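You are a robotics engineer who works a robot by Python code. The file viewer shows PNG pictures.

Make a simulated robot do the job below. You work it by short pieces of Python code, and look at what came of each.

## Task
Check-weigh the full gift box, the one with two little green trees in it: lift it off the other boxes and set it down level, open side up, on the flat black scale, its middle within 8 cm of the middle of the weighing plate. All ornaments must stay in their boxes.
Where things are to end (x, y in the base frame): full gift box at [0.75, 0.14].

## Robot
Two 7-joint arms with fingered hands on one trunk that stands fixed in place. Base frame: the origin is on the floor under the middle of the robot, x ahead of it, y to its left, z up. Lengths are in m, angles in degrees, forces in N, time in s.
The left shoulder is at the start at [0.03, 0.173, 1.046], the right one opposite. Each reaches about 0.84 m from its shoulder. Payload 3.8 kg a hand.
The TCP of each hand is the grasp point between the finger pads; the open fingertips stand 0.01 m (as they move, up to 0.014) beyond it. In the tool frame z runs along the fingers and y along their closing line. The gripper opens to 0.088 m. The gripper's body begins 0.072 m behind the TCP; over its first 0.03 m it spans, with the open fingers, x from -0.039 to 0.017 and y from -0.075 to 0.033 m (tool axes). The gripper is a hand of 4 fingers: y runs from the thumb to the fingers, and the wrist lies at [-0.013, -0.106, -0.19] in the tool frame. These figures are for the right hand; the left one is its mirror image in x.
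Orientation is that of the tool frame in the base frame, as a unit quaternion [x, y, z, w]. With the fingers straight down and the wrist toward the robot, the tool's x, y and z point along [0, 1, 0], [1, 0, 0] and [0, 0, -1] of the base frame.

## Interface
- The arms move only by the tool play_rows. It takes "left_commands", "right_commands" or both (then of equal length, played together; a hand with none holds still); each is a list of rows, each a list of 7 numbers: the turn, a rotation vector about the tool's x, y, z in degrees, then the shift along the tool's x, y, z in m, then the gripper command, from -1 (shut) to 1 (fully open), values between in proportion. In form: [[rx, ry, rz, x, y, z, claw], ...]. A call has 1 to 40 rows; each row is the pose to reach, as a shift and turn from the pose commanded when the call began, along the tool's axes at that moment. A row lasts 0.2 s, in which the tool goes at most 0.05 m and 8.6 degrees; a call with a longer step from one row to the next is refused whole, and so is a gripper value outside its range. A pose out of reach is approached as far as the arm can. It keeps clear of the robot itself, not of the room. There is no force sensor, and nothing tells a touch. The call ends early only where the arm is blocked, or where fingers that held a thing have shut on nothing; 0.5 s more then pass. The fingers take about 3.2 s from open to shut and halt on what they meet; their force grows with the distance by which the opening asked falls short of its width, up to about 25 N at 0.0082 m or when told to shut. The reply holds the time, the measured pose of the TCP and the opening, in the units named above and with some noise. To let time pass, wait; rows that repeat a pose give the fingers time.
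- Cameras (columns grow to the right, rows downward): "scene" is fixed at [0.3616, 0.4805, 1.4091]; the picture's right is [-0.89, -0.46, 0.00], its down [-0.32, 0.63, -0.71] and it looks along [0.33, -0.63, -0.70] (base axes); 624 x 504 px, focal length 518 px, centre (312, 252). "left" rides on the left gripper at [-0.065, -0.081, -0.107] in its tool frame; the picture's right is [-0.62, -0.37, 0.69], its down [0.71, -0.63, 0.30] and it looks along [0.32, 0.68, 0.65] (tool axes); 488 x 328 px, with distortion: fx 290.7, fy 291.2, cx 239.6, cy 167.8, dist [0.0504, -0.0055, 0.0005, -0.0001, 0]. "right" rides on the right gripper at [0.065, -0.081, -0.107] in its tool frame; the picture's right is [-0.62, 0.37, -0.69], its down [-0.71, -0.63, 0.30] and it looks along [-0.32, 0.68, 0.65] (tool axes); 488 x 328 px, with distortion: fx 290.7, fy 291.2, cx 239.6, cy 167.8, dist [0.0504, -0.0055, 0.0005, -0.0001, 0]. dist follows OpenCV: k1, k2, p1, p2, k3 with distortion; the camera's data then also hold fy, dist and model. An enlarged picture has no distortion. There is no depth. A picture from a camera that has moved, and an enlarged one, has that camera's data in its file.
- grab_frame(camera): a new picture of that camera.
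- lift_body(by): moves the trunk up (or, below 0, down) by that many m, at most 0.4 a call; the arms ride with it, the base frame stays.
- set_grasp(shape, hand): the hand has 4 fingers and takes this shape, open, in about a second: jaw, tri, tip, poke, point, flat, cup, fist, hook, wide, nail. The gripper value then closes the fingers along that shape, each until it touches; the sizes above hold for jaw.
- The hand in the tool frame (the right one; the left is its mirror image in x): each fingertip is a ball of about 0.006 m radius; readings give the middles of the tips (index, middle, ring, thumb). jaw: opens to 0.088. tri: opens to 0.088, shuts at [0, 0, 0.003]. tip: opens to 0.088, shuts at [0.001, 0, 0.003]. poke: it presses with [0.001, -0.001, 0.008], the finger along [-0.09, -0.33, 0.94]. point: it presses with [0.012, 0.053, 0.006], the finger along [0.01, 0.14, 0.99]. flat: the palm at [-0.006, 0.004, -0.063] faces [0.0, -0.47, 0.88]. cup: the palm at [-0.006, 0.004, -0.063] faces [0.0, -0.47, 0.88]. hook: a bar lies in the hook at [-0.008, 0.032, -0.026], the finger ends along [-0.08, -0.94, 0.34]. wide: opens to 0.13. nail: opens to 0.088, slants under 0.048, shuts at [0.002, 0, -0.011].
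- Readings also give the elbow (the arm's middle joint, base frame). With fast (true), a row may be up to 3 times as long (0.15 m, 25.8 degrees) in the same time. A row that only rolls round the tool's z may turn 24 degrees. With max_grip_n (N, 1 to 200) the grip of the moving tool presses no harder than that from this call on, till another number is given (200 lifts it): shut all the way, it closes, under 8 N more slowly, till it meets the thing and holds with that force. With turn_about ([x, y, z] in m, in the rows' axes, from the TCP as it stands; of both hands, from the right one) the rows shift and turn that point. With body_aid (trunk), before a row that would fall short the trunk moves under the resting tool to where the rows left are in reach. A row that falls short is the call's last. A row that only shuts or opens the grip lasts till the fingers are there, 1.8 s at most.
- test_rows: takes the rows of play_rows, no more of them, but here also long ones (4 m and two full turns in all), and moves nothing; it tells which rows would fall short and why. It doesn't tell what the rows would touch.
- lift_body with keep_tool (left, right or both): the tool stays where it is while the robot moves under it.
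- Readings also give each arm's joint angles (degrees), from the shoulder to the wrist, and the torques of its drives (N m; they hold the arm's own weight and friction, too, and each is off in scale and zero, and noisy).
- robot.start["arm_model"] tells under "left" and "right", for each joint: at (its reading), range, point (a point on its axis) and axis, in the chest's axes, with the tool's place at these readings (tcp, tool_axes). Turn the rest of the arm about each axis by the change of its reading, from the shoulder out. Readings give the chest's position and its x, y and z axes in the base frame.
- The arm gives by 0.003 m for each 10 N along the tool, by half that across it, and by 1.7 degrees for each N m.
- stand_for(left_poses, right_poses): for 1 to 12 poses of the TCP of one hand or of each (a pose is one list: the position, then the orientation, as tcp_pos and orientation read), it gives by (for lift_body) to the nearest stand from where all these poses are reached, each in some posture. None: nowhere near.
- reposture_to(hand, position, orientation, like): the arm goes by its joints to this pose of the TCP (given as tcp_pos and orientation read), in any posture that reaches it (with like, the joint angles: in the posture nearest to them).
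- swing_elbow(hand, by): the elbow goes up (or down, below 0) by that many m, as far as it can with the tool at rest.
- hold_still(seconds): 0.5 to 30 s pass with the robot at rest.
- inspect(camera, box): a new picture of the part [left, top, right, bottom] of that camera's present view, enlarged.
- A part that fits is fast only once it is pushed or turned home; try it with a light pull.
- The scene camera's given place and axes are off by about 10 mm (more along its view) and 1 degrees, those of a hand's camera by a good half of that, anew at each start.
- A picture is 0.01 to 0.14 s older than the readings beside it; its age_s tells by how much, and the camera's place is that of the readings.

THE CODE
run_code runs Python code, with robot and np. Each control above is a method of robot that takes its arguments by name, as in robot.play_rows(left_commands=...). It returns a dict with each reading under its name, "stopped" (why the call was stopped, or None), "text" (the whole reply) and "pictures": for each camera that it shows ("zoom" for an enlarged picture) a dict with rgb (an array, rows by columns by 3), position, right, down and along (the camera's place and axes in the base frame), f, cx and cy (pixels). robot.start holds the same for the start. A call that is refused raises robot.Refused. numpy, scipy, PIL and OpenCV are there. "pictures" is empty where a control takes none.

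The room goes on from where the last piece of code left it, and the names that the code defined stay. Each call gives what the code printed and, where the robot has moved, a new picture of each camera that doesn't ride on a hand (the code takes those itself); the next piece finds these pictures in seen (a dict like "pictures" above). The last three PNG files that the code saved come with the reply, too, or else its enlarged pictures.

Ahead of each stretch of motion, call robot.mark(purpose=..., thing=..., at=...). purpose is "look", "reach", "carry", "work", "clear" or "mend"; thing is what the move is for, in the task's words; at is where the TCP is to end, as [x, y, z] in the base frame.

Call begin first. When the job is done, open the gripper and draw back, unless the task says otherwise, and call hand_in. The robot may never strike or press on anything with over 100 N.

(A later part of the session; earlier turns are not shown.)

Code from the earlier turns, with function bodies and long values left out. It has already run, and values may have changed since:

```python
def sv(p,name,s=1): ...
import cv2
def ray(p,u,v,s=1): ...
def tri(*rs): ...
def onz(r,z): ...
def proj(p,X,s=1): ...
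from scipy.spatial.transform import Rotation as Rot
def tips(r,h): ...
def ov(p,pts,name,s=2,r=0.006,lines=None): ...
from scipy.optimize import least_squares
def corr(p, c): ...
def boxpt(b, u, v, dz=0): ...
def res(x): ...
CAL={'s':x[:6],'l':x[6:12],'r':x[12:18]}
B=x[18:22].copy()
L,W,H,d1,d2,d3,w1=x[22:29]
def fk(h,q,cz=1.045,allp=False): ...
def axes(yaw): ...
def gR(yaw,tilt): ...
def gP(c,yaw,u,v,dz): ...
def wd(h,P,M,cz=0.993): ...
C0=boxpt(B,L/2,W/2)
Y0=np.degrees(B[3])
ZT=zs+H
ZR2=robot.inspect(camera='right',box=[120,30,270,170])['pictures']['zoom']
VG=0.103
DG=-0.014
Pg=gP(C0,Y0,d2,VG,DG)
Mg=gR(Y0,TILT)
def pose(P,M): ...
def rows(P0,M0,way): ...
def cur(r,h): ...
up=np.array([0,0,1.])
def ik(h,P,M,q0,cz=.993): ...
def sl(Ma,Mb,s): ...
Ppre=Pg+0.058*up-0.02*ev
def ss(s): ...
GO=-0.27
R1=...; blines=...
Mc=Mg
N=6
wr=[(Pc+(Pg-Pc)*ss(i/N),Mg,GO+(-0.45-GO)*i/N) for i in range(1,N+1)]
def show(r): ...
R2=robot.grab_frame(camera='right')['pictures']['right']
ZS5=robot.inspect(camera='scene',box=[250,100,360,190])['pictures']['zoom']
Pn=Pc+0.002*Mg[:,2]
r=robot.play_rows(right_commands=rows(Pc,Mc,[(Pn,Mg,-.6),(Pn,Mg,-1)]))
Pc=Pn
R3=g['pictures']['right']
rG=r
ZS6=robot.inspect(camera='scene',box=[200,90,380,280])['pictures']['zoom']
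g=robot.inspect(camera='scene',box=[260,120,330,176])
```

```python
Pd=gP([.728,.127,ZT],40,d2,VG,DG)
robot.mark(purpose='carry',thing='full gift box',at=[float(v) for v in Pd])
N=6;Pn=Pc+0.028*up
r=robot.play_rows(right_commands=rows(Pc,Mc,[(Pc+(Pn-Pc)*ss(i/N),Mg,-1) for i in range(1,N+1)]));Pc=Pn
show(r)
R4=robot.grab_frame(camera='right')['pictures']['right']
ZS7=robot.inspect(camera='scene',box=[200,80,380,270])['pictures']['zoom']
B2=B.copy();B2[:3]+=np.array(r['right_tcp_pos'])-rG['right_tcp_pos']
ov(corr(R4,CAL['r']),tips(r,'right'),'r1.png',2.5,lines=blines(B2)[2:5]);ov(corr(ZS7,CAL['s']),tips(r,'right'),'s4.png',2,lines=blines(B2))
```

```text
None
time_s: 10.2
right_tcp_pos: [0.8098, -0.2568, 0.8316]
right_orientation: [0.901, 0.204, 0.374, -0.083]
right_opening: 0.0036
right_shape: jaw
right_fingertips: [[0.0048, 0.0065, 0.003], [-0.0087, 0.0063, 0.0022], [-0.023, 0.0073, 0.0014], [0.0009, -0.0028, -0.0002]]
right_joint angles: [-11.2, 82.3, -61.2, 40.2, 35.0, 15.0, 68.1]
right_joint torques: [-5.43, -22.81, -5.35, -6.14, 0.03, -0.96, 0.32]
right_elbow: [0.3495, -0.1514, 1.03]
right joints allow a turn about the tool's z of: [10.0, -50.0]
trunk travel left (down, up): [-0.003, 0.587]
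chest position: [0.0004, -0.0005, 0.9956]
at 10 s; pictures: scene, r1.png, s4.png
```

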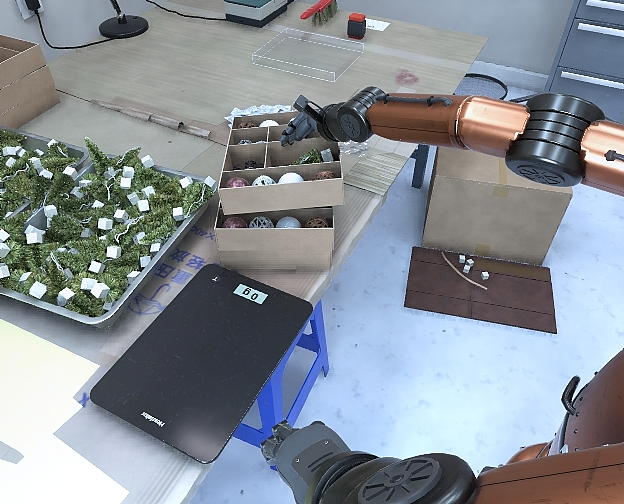

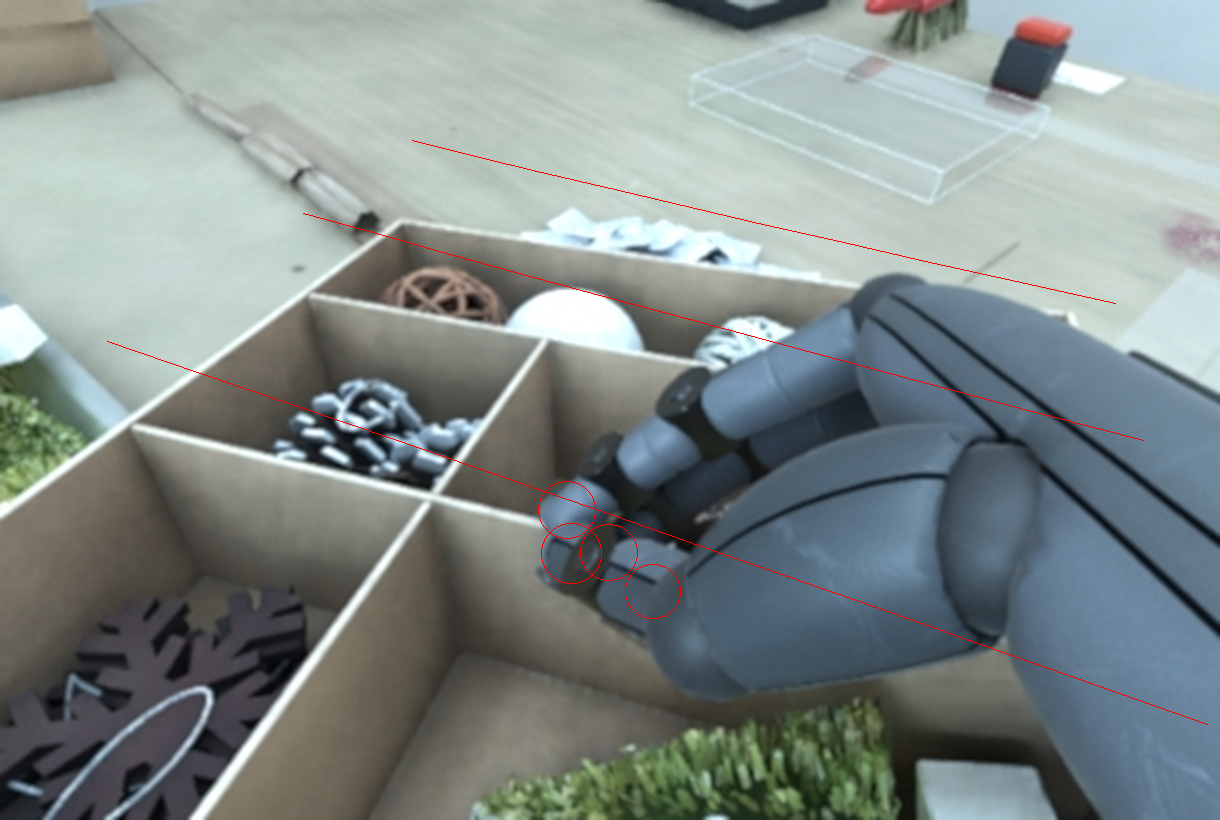

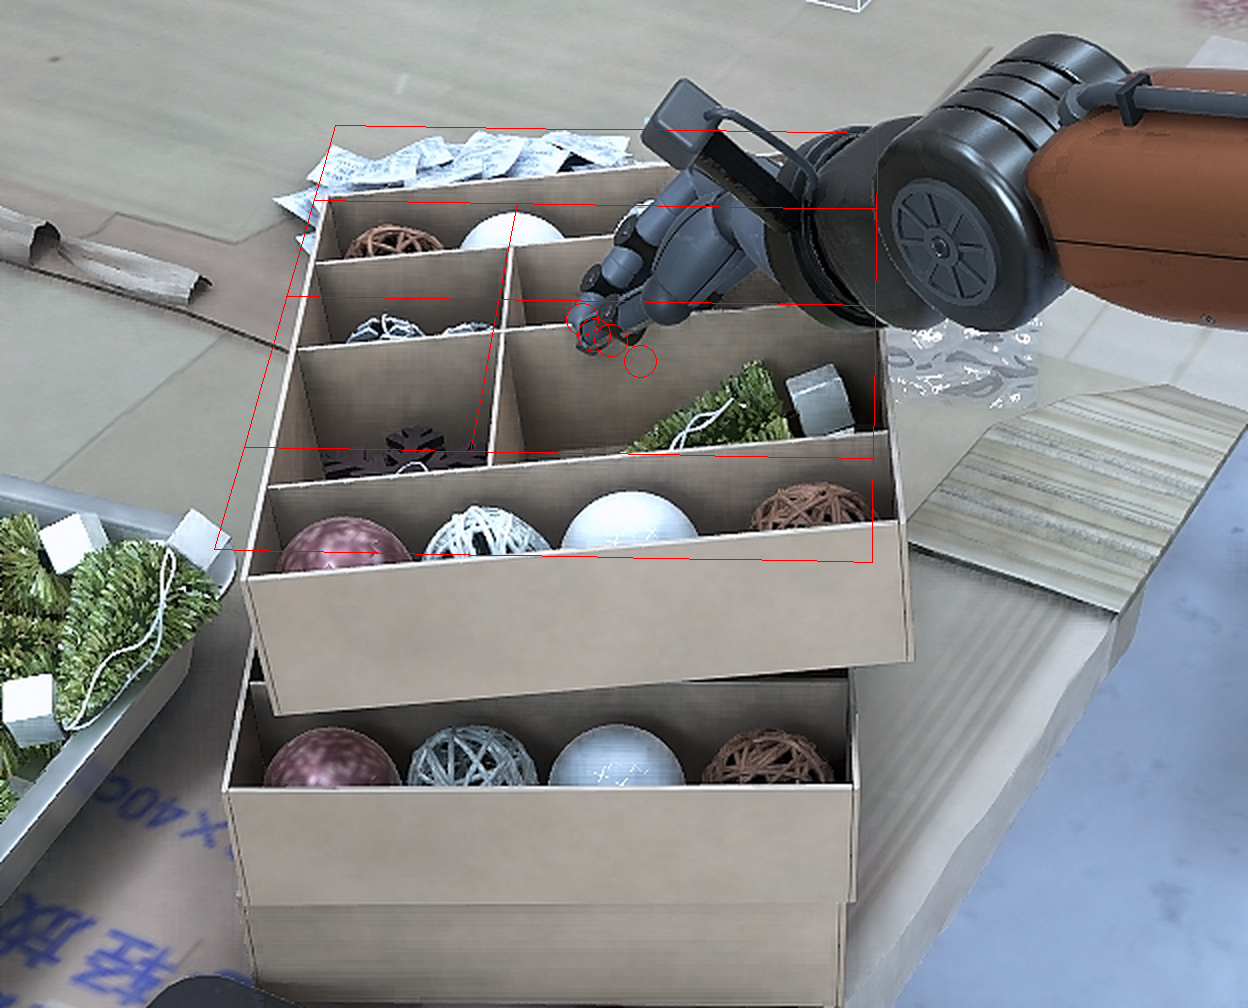

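```python
g=robot.grab_frame(camera='right');R5=g['pictures']['right'];print(g['text'])
def bpts(x,loc):
    # x: centre of top face, rotvec ; local (u,v,dz)
    loc=np.atleast_2d(np.array(loc,float));q=np.c_[loc[:,1]-W/2,-(loc[:,0]-L/2),loc[:,2]]
    return x[:3]+Rot.from_euler('ZYX',x[3:],degrees=True).apply(q)
def fitbox(obs,x0):
    def f(x): return np.concatenate([(proj(p,bpts(x,[l for l,_ in o]),s)-np.array([uv for _,uv in o])).ravel() for p,s,o in obs])
    o=least_squares(f,x0,x_scale=[.001]*3+[1]*3);return o.x,np.abs(o.fun).max()
xb,e=fitbox([(corr(ZS7,CAL['s']),2,[((0,W,0),(244,578)),((0,0,0),(904,519)),((0,W,-H),(274,715)),((0,0,-H),(913,661)),((L,W,0),(327,196)),((d2,w1,0),(500,331)),((d2,W,0),(294,349)),((d1,w1,0),(491,467)),((d1,0,0),(891,432))]),
(corr(R4,CAL['r']),2.5,[((L,W,0),(398,220)),((d2,w1,0),(431,497)),((d2,W,0),(122,425)),((d3,w1,0),(546,338))])],np.r_[C0+.02*up,Y0,0,0])
print(xb,e);print(bpts(xb,[(0,0,-H),(L,0,-H),(L,W,-H),(0,W,-H),(d2,VG,0)]))
def inbox(x,P):
    q=Rot.from_euler('ZYX',x[3:],degrees=True).inv().apply(np.atleast_2d(P)-x[:3]);return np.c_[L/2-q[:,1],q[:,0]+W/2,q[:,2]]
print(inbox(xb,tips(r,'right')));print(inbox(np.r_[C0,Y0,0,0],tips(rG,'right')))
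def flow(A,Bp,pts):
    a=cv2.cvtColor(A['rgb'],cv2.COLOR_RGB2GRAY);b=cv2.cvtColor(Bp['rgb'],cv2.COLOR_RGB2GRAY)
    p=np.float32(pts).reshape(-1,1,2);q,_,_=cv2.calcOpticalFlowPyrLK(a,b,p,None);return (q-p).reshape(-1,2)
FP=np.array([(398,220),(431,497),(122,425),(546,338),(296,178),(1020,60)])/2.5
print(flow(R4,R5,FP))
sv(R5,'r1.png',2.5)
```

```text
taken
[ 0.8066 -0.2424  0.8368 28.9399  4.5802  4.4568] 5.744967552016533
[[ 0.6424 -0.1736  0.8009]
 [ 0.7719 -0.4114  0.7798]
 [ 0.959  -0.308   0.7627]
 [ 0.8294 -0.0702  0.7837]
 [ 0.8096 -0.2567  0.8361]]
[[ 0.157   0.1085 -0.0022]
 [ 0.157   0.0992 -0.012 ]
 [ 0.1581  0.0892 -0.0223]
 [ 0.1475  0.1041 -0.0038]]
[[ 0.1563  0.1077 -0.0104]
 [ 0.1569  0.0966 -0.0214]
 [ 0.1589  0.0874 -0.0311]
 [ 0.1486  0.1025 -0.0115]]
[[ 0.107  -0.118 ]
 [-0.0068  0.0088]
 [ 0.0064 -0.0375]
 [ 0.1028 -0.1571]
 [-0.0114  0.0196]
 [ 0.0286 -0.1945]]
at 10 s; pictures: r1.png
```

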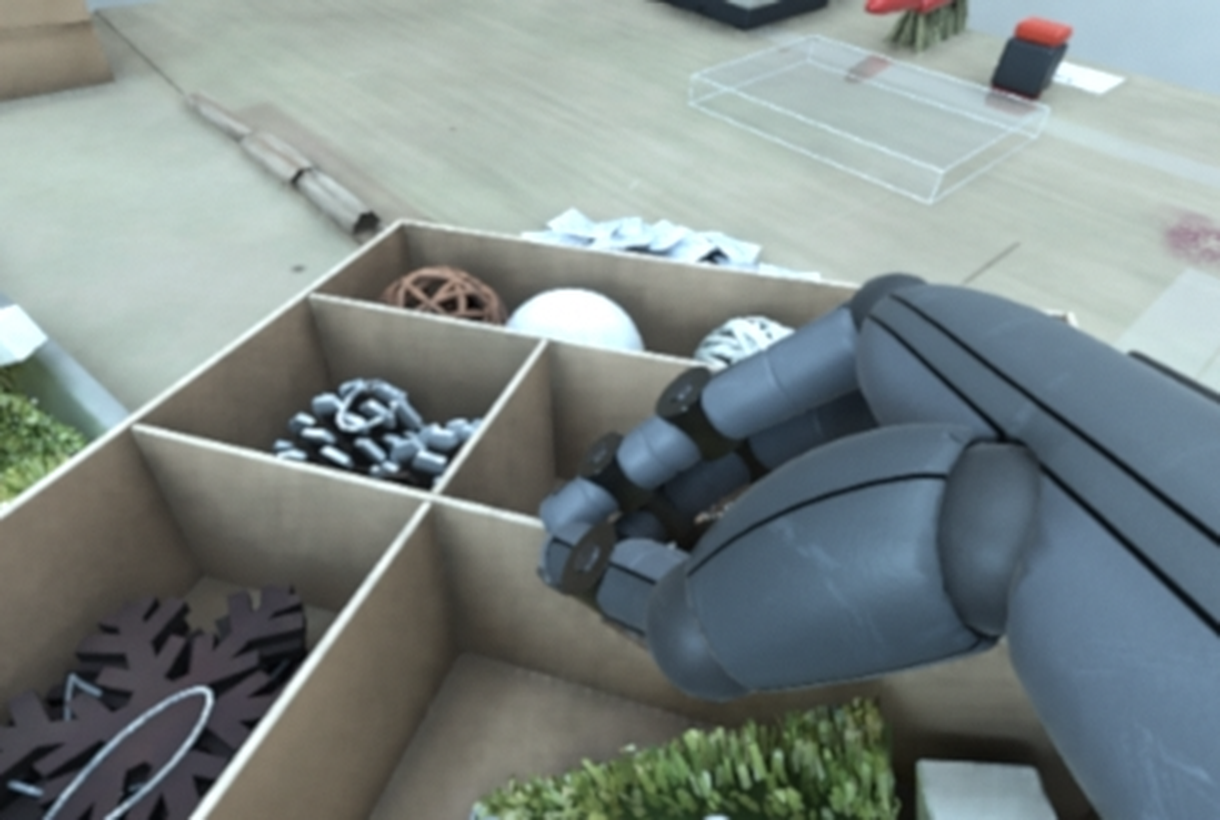

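```python
robot.mark(purpose='mend',thing='full gift box',at=[float(v) for v in Pg])
r=robot.hold_still(seconds=0.5);show(r)
R6=robot.grab_frame(camera='right')['pictures']['right'];print(flow(R5,R6,FP))
g=robot.inspect(camera='right',box=[190,160,310,260]);sv(g['pictures']['zoom'],'a.png',2)
g=robot.inspect(camera='scene',box=[255,110,330,170]);sv(g['pictures']['zoom'],'b.png',1.5)
```

```text
None
time_s: 10.7
right_tcp_pos: [0.8097, -0.2571, 0.8314]
right_orientation: [0.901, 0.205, 0.374, -0.082]
right_opening: 0.0029
right_shape: jaw
right_fingertips: [[0.0048, 0.0053, 0.0032], [-0.0087, 0.0063, 0.0022], [-0.023, 0.0073, 0.0014], [0.0009, -0.0028, -0.0002]]
right_joint angles: [-11.2, 82.3, -61.2, 40.2, 35.0, 15.0, 68.1]
right_joint torques: [-5.8, -23.56, -5.01, -5.95, 0.01, -1.08, 0.23]
right_elbow: [0.3495, -0.1514, 1.03]
trunk travel left (down, up): [-0.003, 0.587]
chest position: [0.0004, -0.0006, 0.9956]
[[-0.725  -0.6817]
 [-0.5031  0.5741]
 [-1.2623  1.0106]
 [-0.6291 -0.5069]
 [-0.3978 -0.0388]
 [-0.1653 -0.5307]]
at 11 s; pictures: scene, a.png, b.png
```

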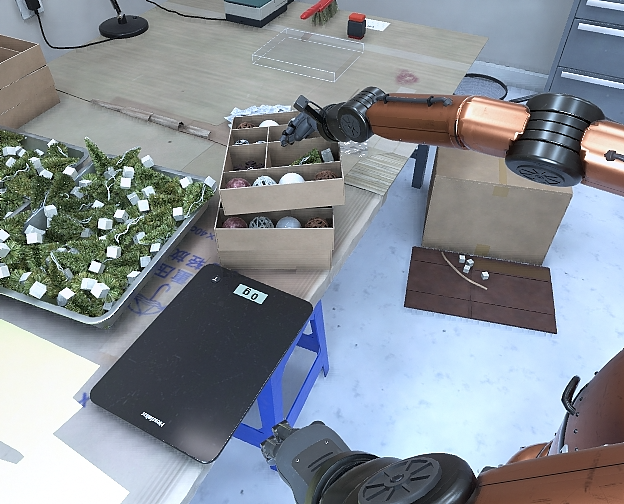

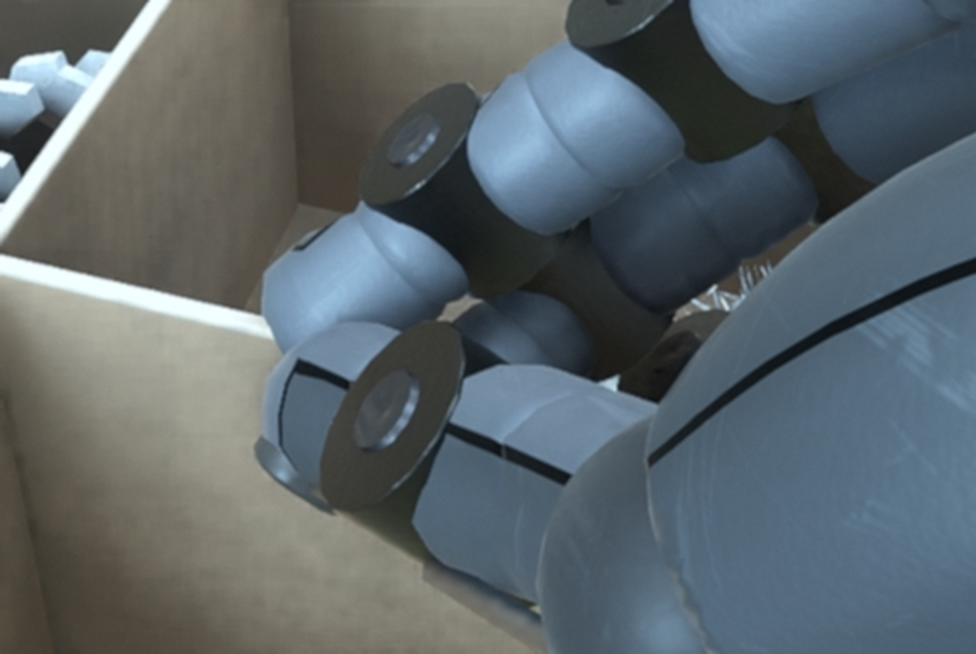

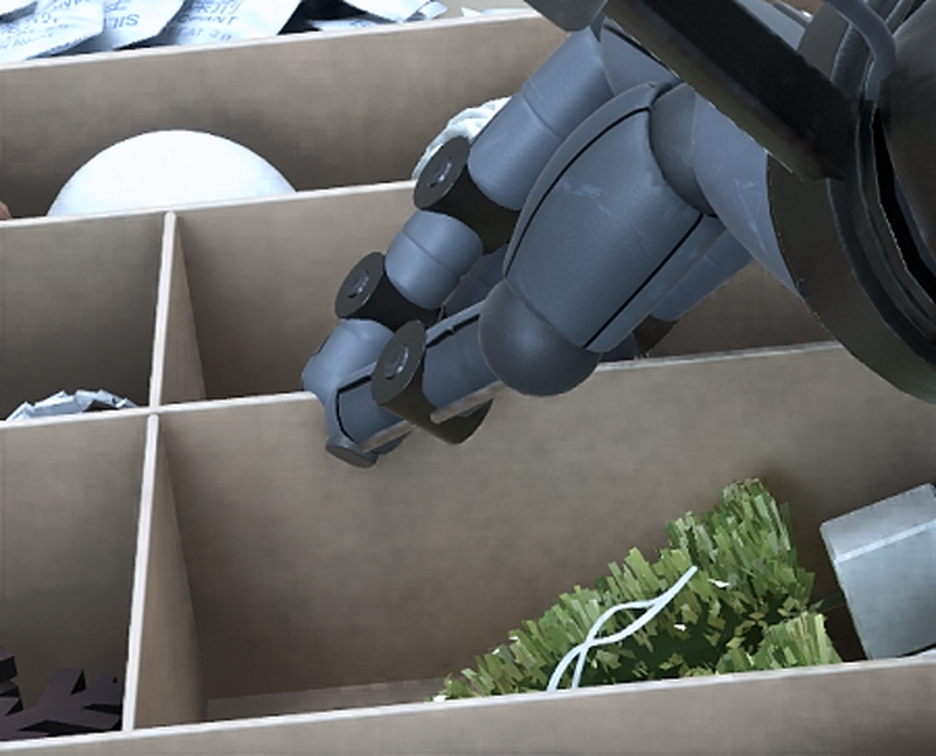

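```python
N=4;Pn=Pc-0.021*up
robot.mark(purpose='mend',thing='full gift box',at=[float(v) for v in Pn])
r=robot.play_rows(right_commands=rows(Pc,Mc,[(Pc+(Pn-Pc)*ss(i/N),Mg,-1) for i in range(1,N+1)]));Pc=Pn
show(r)
R7=robot.grab_frame(camera='right')['pictures']['right']
ZS8=robot.inspect(camera='scene',box=[200,90,380,280])['pictures']['zoom']
ov(corr(R7,CAL['r']),tips(r,'right'),'r1.png',2.5,lines=blines(B)[2:5]);ov(corr(ZS8,CAL['s']),tips(r,'right'),'s4.png',2,lines=blines(B))
X,e=tri(ray(corr(R1,CAL['r']),491,562,2.5),ray(corr(ZR2,CAL['r']),634,346,2.5),ray(corr(R3,CAL['r']),549,462,2.5));print('skirt',inbox(np.r_[C0,Y0,0,0],X),e)
```

```text
None
time_s: 11.9
right_tcp_pos: [0.8094, -0.2568, 0.8144]
right_orientation: [0.9, 0.205, 0.376, -0.081]
right_opening: 0.003
right_shape: jaw
right_fingertips: [[0.0048, 0.0053, 0.0032], [-0.0087, 0.0063, 0.0022], [-0.023, 0.0073, 0.0014], [0.0009, -0.0028, -0.0002]]
right_joint angles: [-10.2, 84.3, -61.1, 39.5, 35.2, 13.3, 68.8]
right_joint torques: [-4.93, -20.01, -3.31, -2.86, -0.08, -0.07, -0.01]
right_elbow: [0.3514, -0.1551, 1.0182]
right joints allow a turn about the tool's z of: [10.0, -80.0]
trunk travel left (down, up): [-0.003, 0.587]
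chest position: [-0.0001, -0.0004, 0.9957]
skirt [[ 0.1798  0.1226 -0.0302]] [0.0055, 0.0077, 0.0022]
at 12 s; pictures: scene, r1.png, s4.png
```

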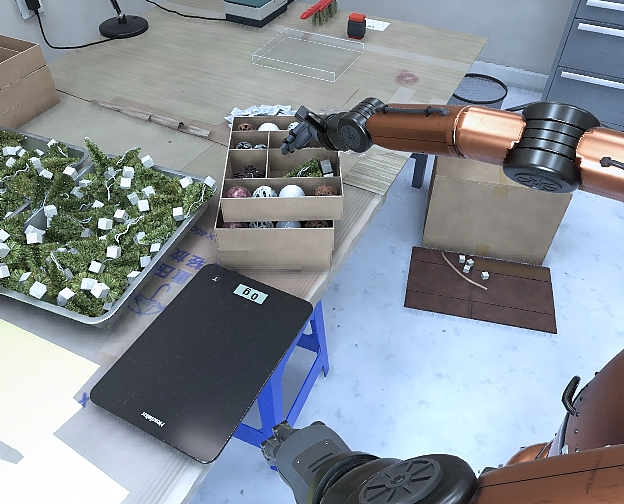

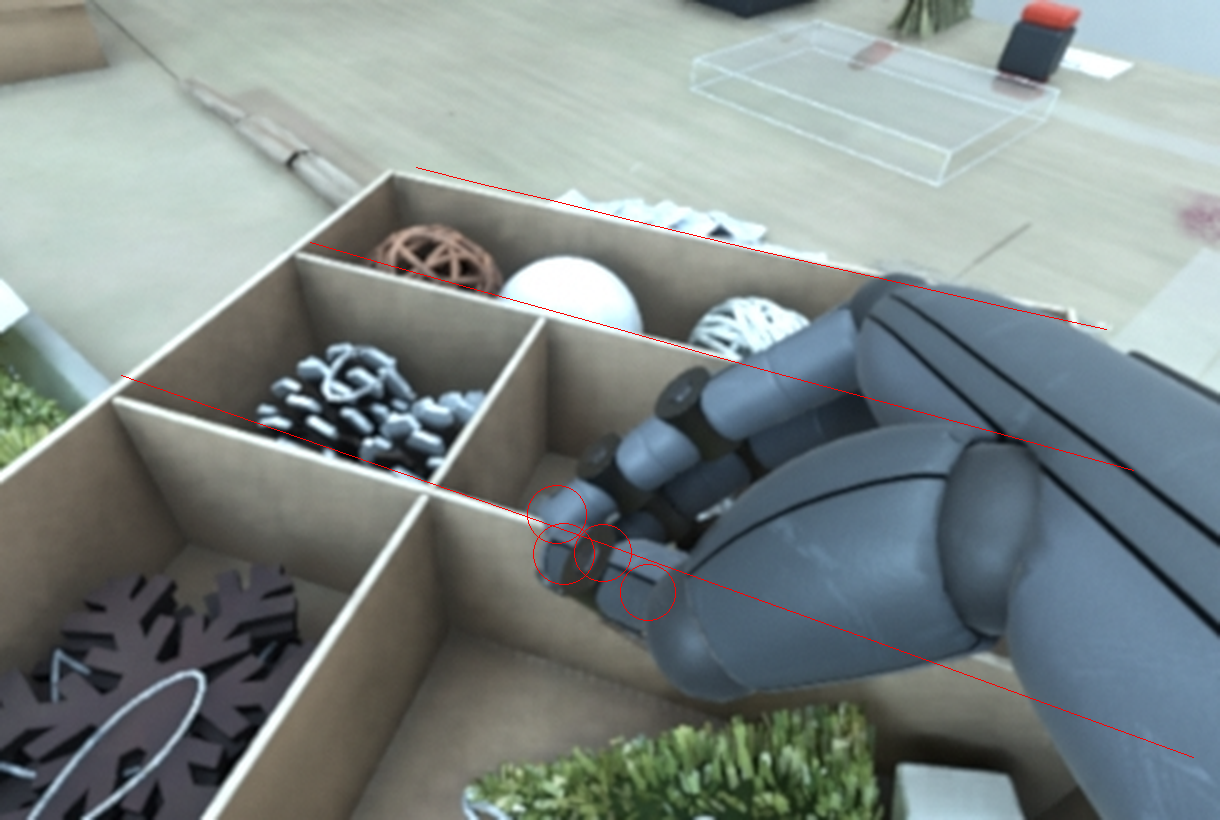

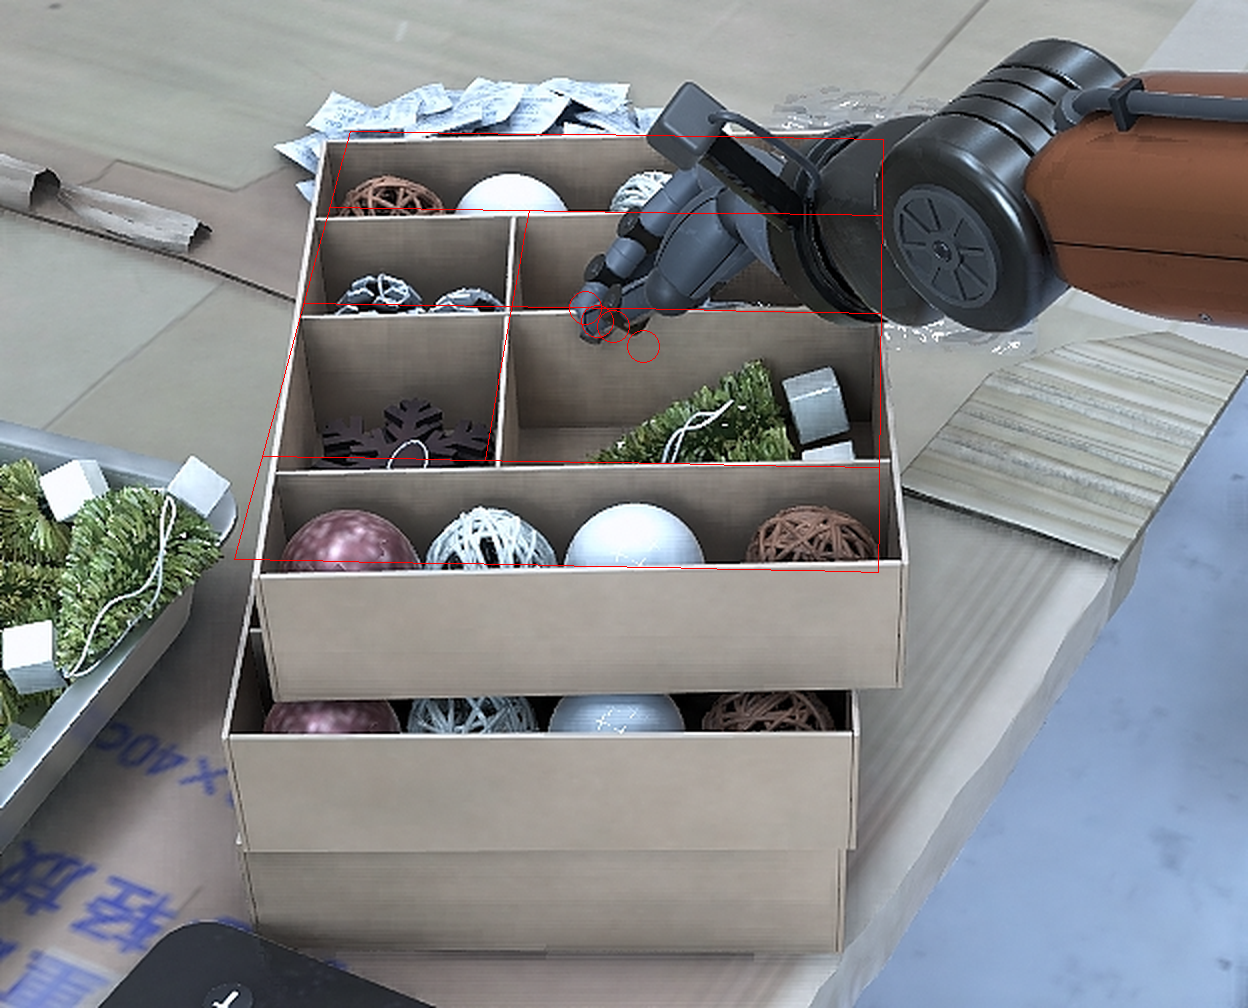

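```python
xb,e=fitbox([(corr(ZS8,CAL['s']),2,[((0,W,0),(256,572)),((0,0,0),(906,563)),((0,W,-H),(273,700)),((0,0,-H),(901,687)),((L,W,0),(323,139)),((d2,w1,0),(507,314)),((d2,W,0),(296,317)),((d1,w1,0),(499,467)),((d1,0,0),(894,460)),((d3,w1,0),(513,216))]),
(corr(R7,CAL['r']),2.5,[((L,W,0),(390,170)),((d2,w1,0),(427,490)),((d2,W,0),(102,395)),((d3,w1,0),(544,316))])],np.r_[C0,Y0,0,0])
print(xb,e);print(inbox(xb,tips(r,'right')),inbox(xb,r['right_tcp_pos']),Pc)
X,e=tri(ray(corr(R1,CAL['r']),491,562,2.5),ray(corr(R3,CAL['r']),549,462,2.5));print('skirt',inbox(np.r_[C0,Y0,0,0],X),e)
X,e=tri(ray(corr(R1,CAL['r']),594,618,2.5),ray(corr(ZR2,CAL['r']),628,440,2.5));print('star',inbox(np.r_[C0,Y0,0,0],X),e)
X,e=tri(ray(corr(R1,CAL['r']),509,524,2.5),ray(corr(R3,CAL['r']),565,432,2.5));print('floor corner',inbox(np.r_[C0,Y0,0,0],X),e)
Y1=xb[3];C1=np.r_[xb[:2],C0[2]];TILT=43;VG=0.1065;DG=-0.0205;UG=d2
Pg2=gP(C1,Y1,UG,VG,DG);Mg2=gR(Y1,TILT);print(Pg2,wd('right',Pg2,Mg2,.9957))
for c,y in (((.728,.127),42),((.725,.125),40),((.722,.122),38)):
    Pd=gP([*c,ZT],y,UG,VG,DG-.008);Md=gR(y,TILT)
    print(c,y,wd('right',Pd,Md,.9957),robot.test_rows(right_commands=rows(Pc,Mc,[(Pg2,Mg2,-1),(Pg2+.05*up,Mg2,-1),(Pd+.13*up,Md,-1),(Pd,Md,-1)]))['text'].split('\n')[0])
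```

```text
[ 0.8068 -0.2443  0.8165 28.9382 -0.4659 -0.0956] 6.1107307626321585
[[ 0.1536  0.1088 -0.0009]
 [ 0.154   0.0985 -0.0097]
 [ 0.1544  0.0877 -0.0192]
 [ 0.1452  0.1041 -0.0013]] [[ 0.148   0.1035 -0.0021]] [ 0.8091 -0.2565  0.8108]
skirt [[ 0.1938  0.1287 -0.043 ]] [0.0007, 0.0007]
star [[ 0.1787  0.0876 -0.0323]] [0.0028, 0.0028]
floor corner [[ 0.2201  0.1354 -0.0572]] [0.0012, 0.0012]
[ 0.8129 -0.2569  0.7988] 0.6165050252091601
(0.728, 0.127) 42 0.6226252285623277 every row is in reach
(0.725, 0.125) 40 0.6210893070218901 every row is in reach
(0.722, 0.122) 38 0.6193225865407341 every row is in reach
at 12 s; pictures: scene
```

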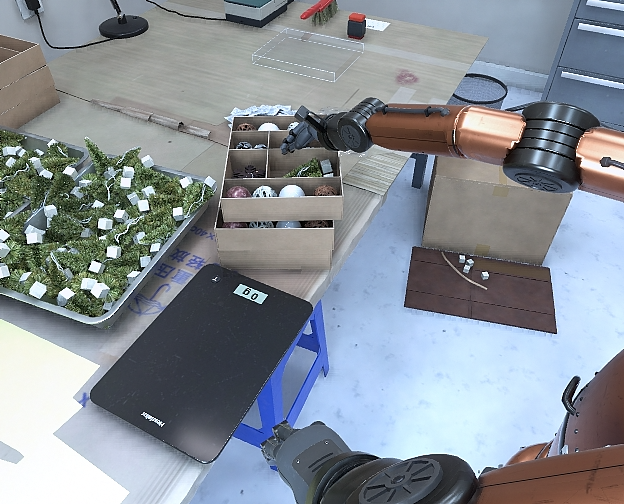

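```python
TILT=44;Mg2=gR(Y1,TILT);Pg2=gP(C1,Y1,UG-.0005,VG+.0005,-.0213)
robot.mark(purpose='mend',thing='full gift box',at=[float(v) for v in Pg2])
N=4;G=-0.63
r=robot.play_rows(right_commands=rows(Pc,Mc,[(Pc,Mc,G)]+[(Pc+(Pg2-Pc)*ss(i/N),sl(Mc,Mg2,ss(i/N)),G) for i in range(1,N+1)]));Pc=Pg2.copy();Mc=Mg2
show(r);print(Pg2,inbox(xb,tips(r,'right')))
def xl(x):
    f=lambda u,v:bpts(x,[(u,v,0)])[0]
    return [(f(u,0),f(u,W)) for u in (0,d1,d2,d3,L)]+[(f(0,v),f(L,v)) for v in (0,W)]+[(f(d1,w1),f(d3,w1))]
R8=robot.grab_frame(camera='right')['pictures']['right']
ZS9=robot.inspect(camera='scene',box=[215,100,365,220])['pictures']['zoom']
ov(corr(R8,CAL['r']),tips(r,'right'),'r1.png',2.5,lines=xl(xb)[2:5]);ov(corr(ZS9,CAL['s']),tips(r,'right'),'s4.png',2,lines=xl(xb))
```

```text
None
time_s: 14.0
right_tcp_pos: [0.8123, -0.2569, 0.8018]
right_orientation: [0.898, 0.233, 0.363, -0.091]
right_opening: 0.0173
right_shape: jaw
right_fingertips: [[0.0058, 0.0146, 0.0032], [-0.0097, 0.0143, 0.0027], [-0.0233, 0.0145, 0.0005], [-0.0001, -0.0153, 0.0016]]
right_joint angles: [-6.3, 85.2, -57.4, 33.8, 34.4, 14.9, 64.1]
right_joint torques: [-4.56, -17.98, -2.64, -2.52, -0.07, 0.26, 0.15]
right_elbow: [0.3517, -0.1696, 1.0053]
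right joints allow a turn about the tool's z of: [10.0, -40.0]
trunk travel left (down, up): [-0.003, 0.587]
chest position: [-0.0003, -0.0004, 0.9957]
[ 0.8131 -0.2563  0.798 ] [[ 0.164   0.1123 -0.013 ]
 [ 0.1638  0.1007 -0.0233]
 [ 0.164   0.0893 -0.031 ]
 [ 0.1341  0.1069 -0.016 ]]
at 14 s; pictures: scene, r1.png, s4.png
```

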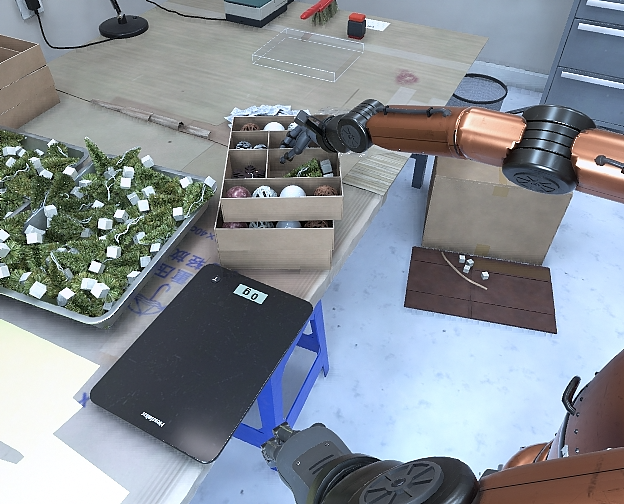

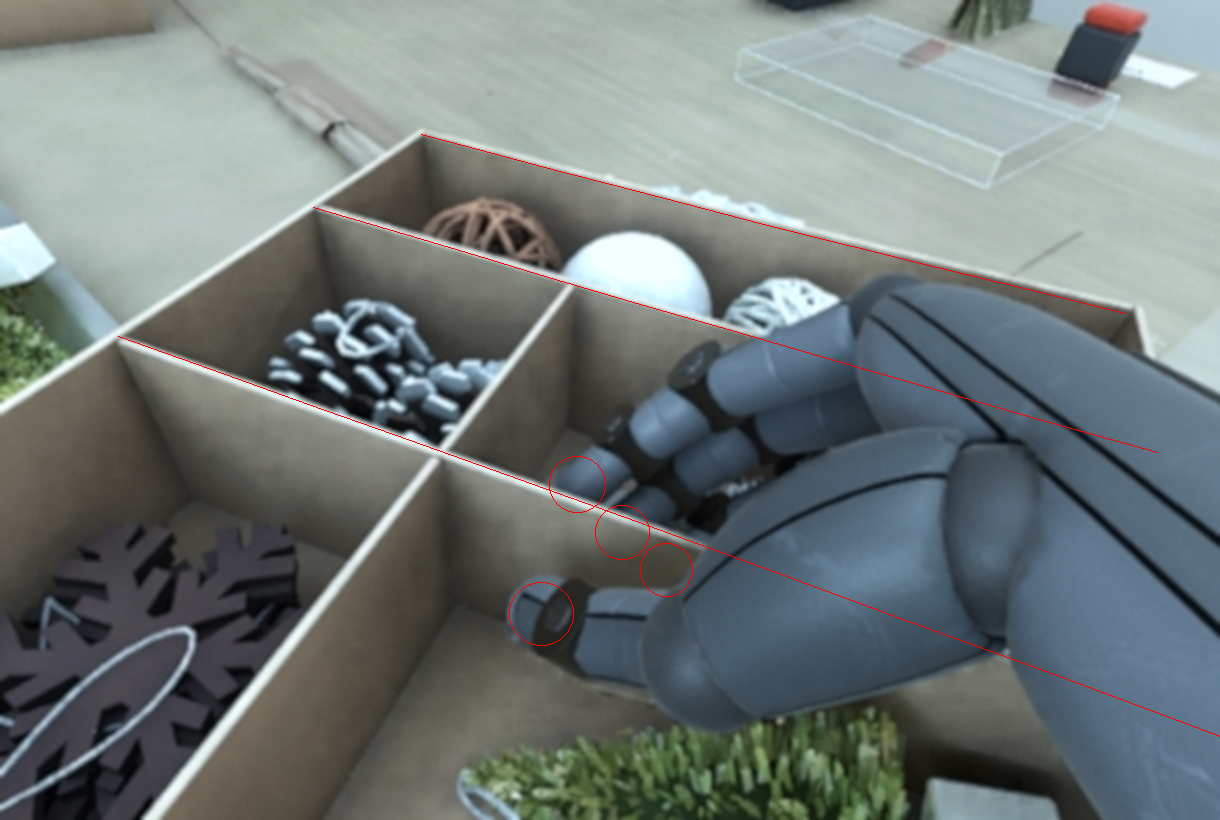

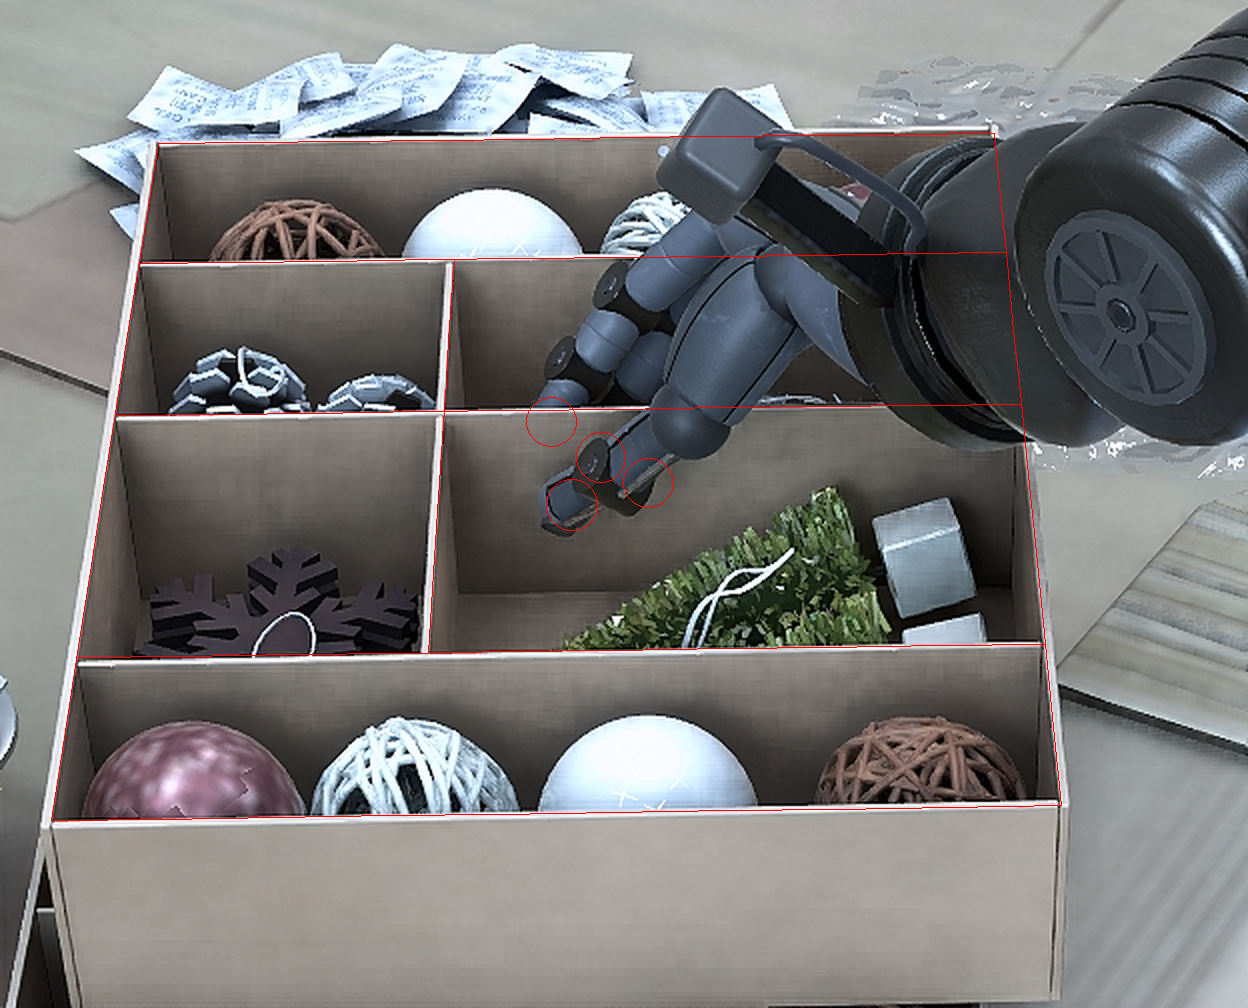

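```python
Pn=Pc+0.0035*up
robot.mark(purpose='mend',thing='full gift box',at=[float(v) for v in Pn])
r=robot.play_rows(right_commands=rows(Pc,Mc,[(Pn,Mc,-.7),(Pn,Mc,-1)]));Pc=Pn
def brief(r): print(r['time_s'],r['stopped'],r['right_tcp_pos'],r['right_opening'],r['right_fingertips'],r['right_joint torques'])
brief(r)
for k in range(4):
    r0=r;r=robot.hold_still(seconds=0.7 if k==0 else 0.5);brief(r)
    if np.abs(np.array(r['right_fingertips'])-r0['right_fingertips']).max()<0.00015 and abs(r['right_opening']-r0['right_opening'])<0.0006: break
rG=r
R9=robot.grab_frame(camera='right')['pictures']['right']
ZS10=robot.inspect(camera='scene',box=[200,90,380,280])['pictures']['zoom']
print(inbox(xb,tips(r,'right')))
ov(corr(R9,CAL['r']),tips(r,'right'),'r1.png',2.5,lines=xl(xb)[2:5]);ov(corr(ZS10,CAL['s']),tips(r,'right'),'s4.png',2,lines=xl(xb))
```

```text
15.7 None [0.8117, -0.2581, 0.8033] 0.0075 [[0.0041, 0.0067, 0.0019], [-0.0103, 0.0082, 0.0026], [-0.0232, 0.0079, -0.0003], [0.0009, -0.0023, -0.0001]] [-5.12, -20.77, -3.07, -4.83, -0.05, -0.41, 0.03]
16.6 None [0.8118, -0.2581, 0.8034] 0.0064 [[0.0035, 0.0069, 0.0021], [-0.0097, 0.0073, 0.0025], [-0.0242, 0.0074, 0.0001], [0.0009, -0.0023, -0.0001]] [-5.04, -19.99, -3.02, -4.3, -0.03, -0.21, 0.09]
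17.1 None [0.8118, -0.2581, 0.8034] 0.0064 [[0.0035, 0.0069, 0.0021], [-0.0097, 0.0073, 0.0025], [-0.0242, 0.0074, 0.0001], [0.0009, -0.0023, -0.0001]] [-5.09, -20.13, -2.97, -4.32, 0.01, -0.17, 0.11]
[[ 0.1571  0.1088 -0.0122]
 [ 0.1576  0.0996 -0.0216]
 [ 0.1577  0.0874 -0.0299]
 [ 0.1479  0.1054 -0.0124]]
at 18 s; pictures: scene, r1.png, s4.png
```

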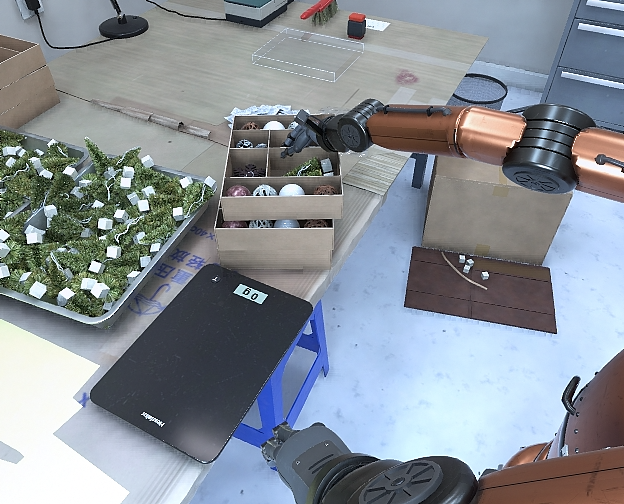

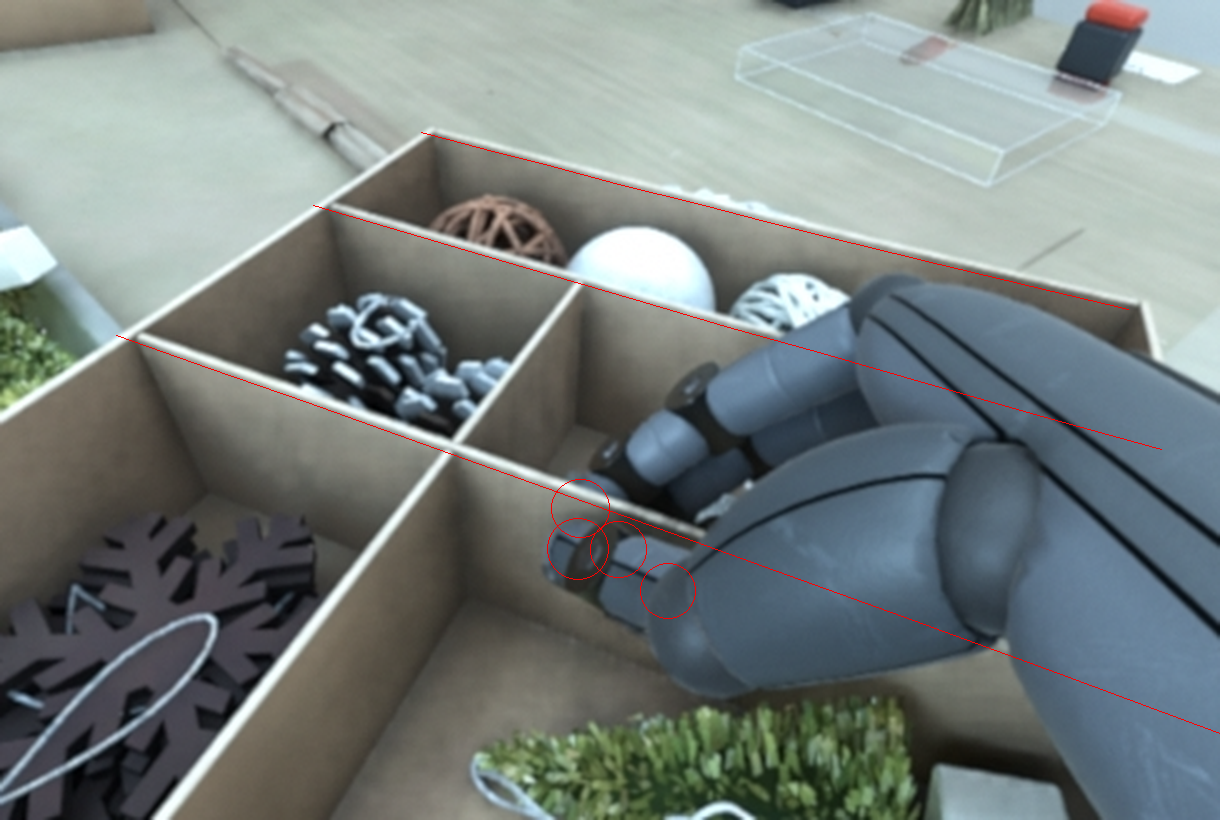

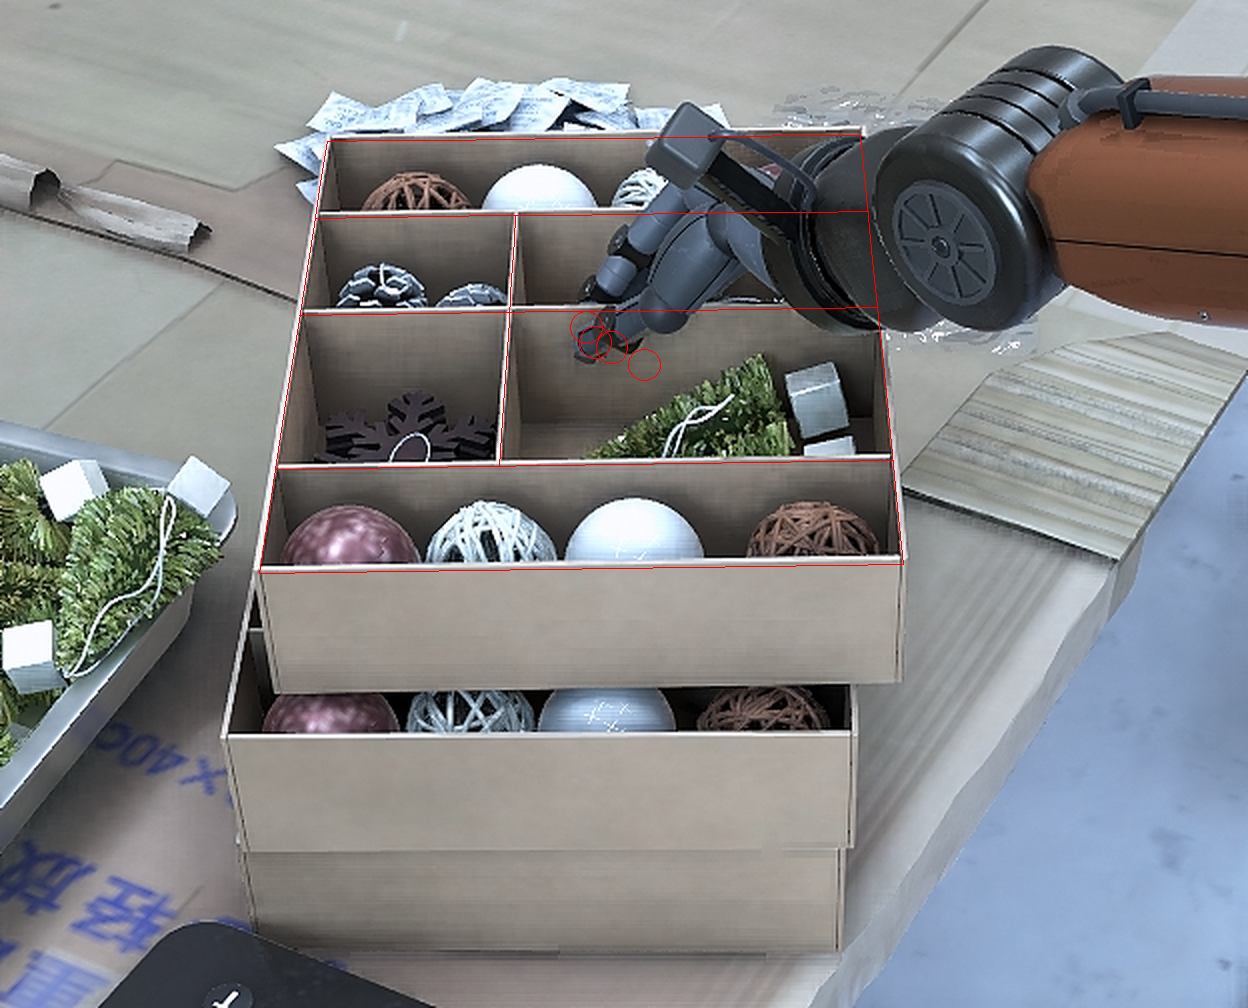

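```python
Pd=gP([.725,.124,ZT],41,d2,VG,-.015)
robot.mark(purpose='carry',thing='full gift box',at=[float(v) for v in Pd])
N=5;Pn=Pc+0.032*up
r=robot.play_rows(right_commands=rows(Pc,Mc,[(Pc+(Pn-Pc)*ss(i/N),Mc,-1) for i in range(1,N+1)]));Pc=Pn
brief(r)
R10=robot.grab_frame(camera='right')['pictures']['right']
ZS11=robot.inspect(camera='scene',box=[200,80,380,270])['pictures']['zoom']
xb2=xb.copy();xb2[:3]+=np.array(r['right_tcp_pos'])-rG['right_tcp_pos']
ov(corr(R10,CAL['r']),tips(r,'right'),'r1.png',2.5,lines=xl(xb2)[2:5]);ov(corr(ZS11,CAL['s']),tips(r,'right'),'s4.png',2,lines=xl(xb2))
```

```text
19.2 None [0.8128, -0.2573, 0.8333] 0.0058 [[0.0035, 0.0075, 0.0015], [-0.0107, 0.007, 0.0022], [-0.023, 0.0069, -0.0006], [0.0004, -0.0013, 0.0002]] [-5.73, -23.45, -4.48, -6.72, 0.03, -1.11, 0.24]
at 19 s; pictures: scene, r1.png, s4.png
```

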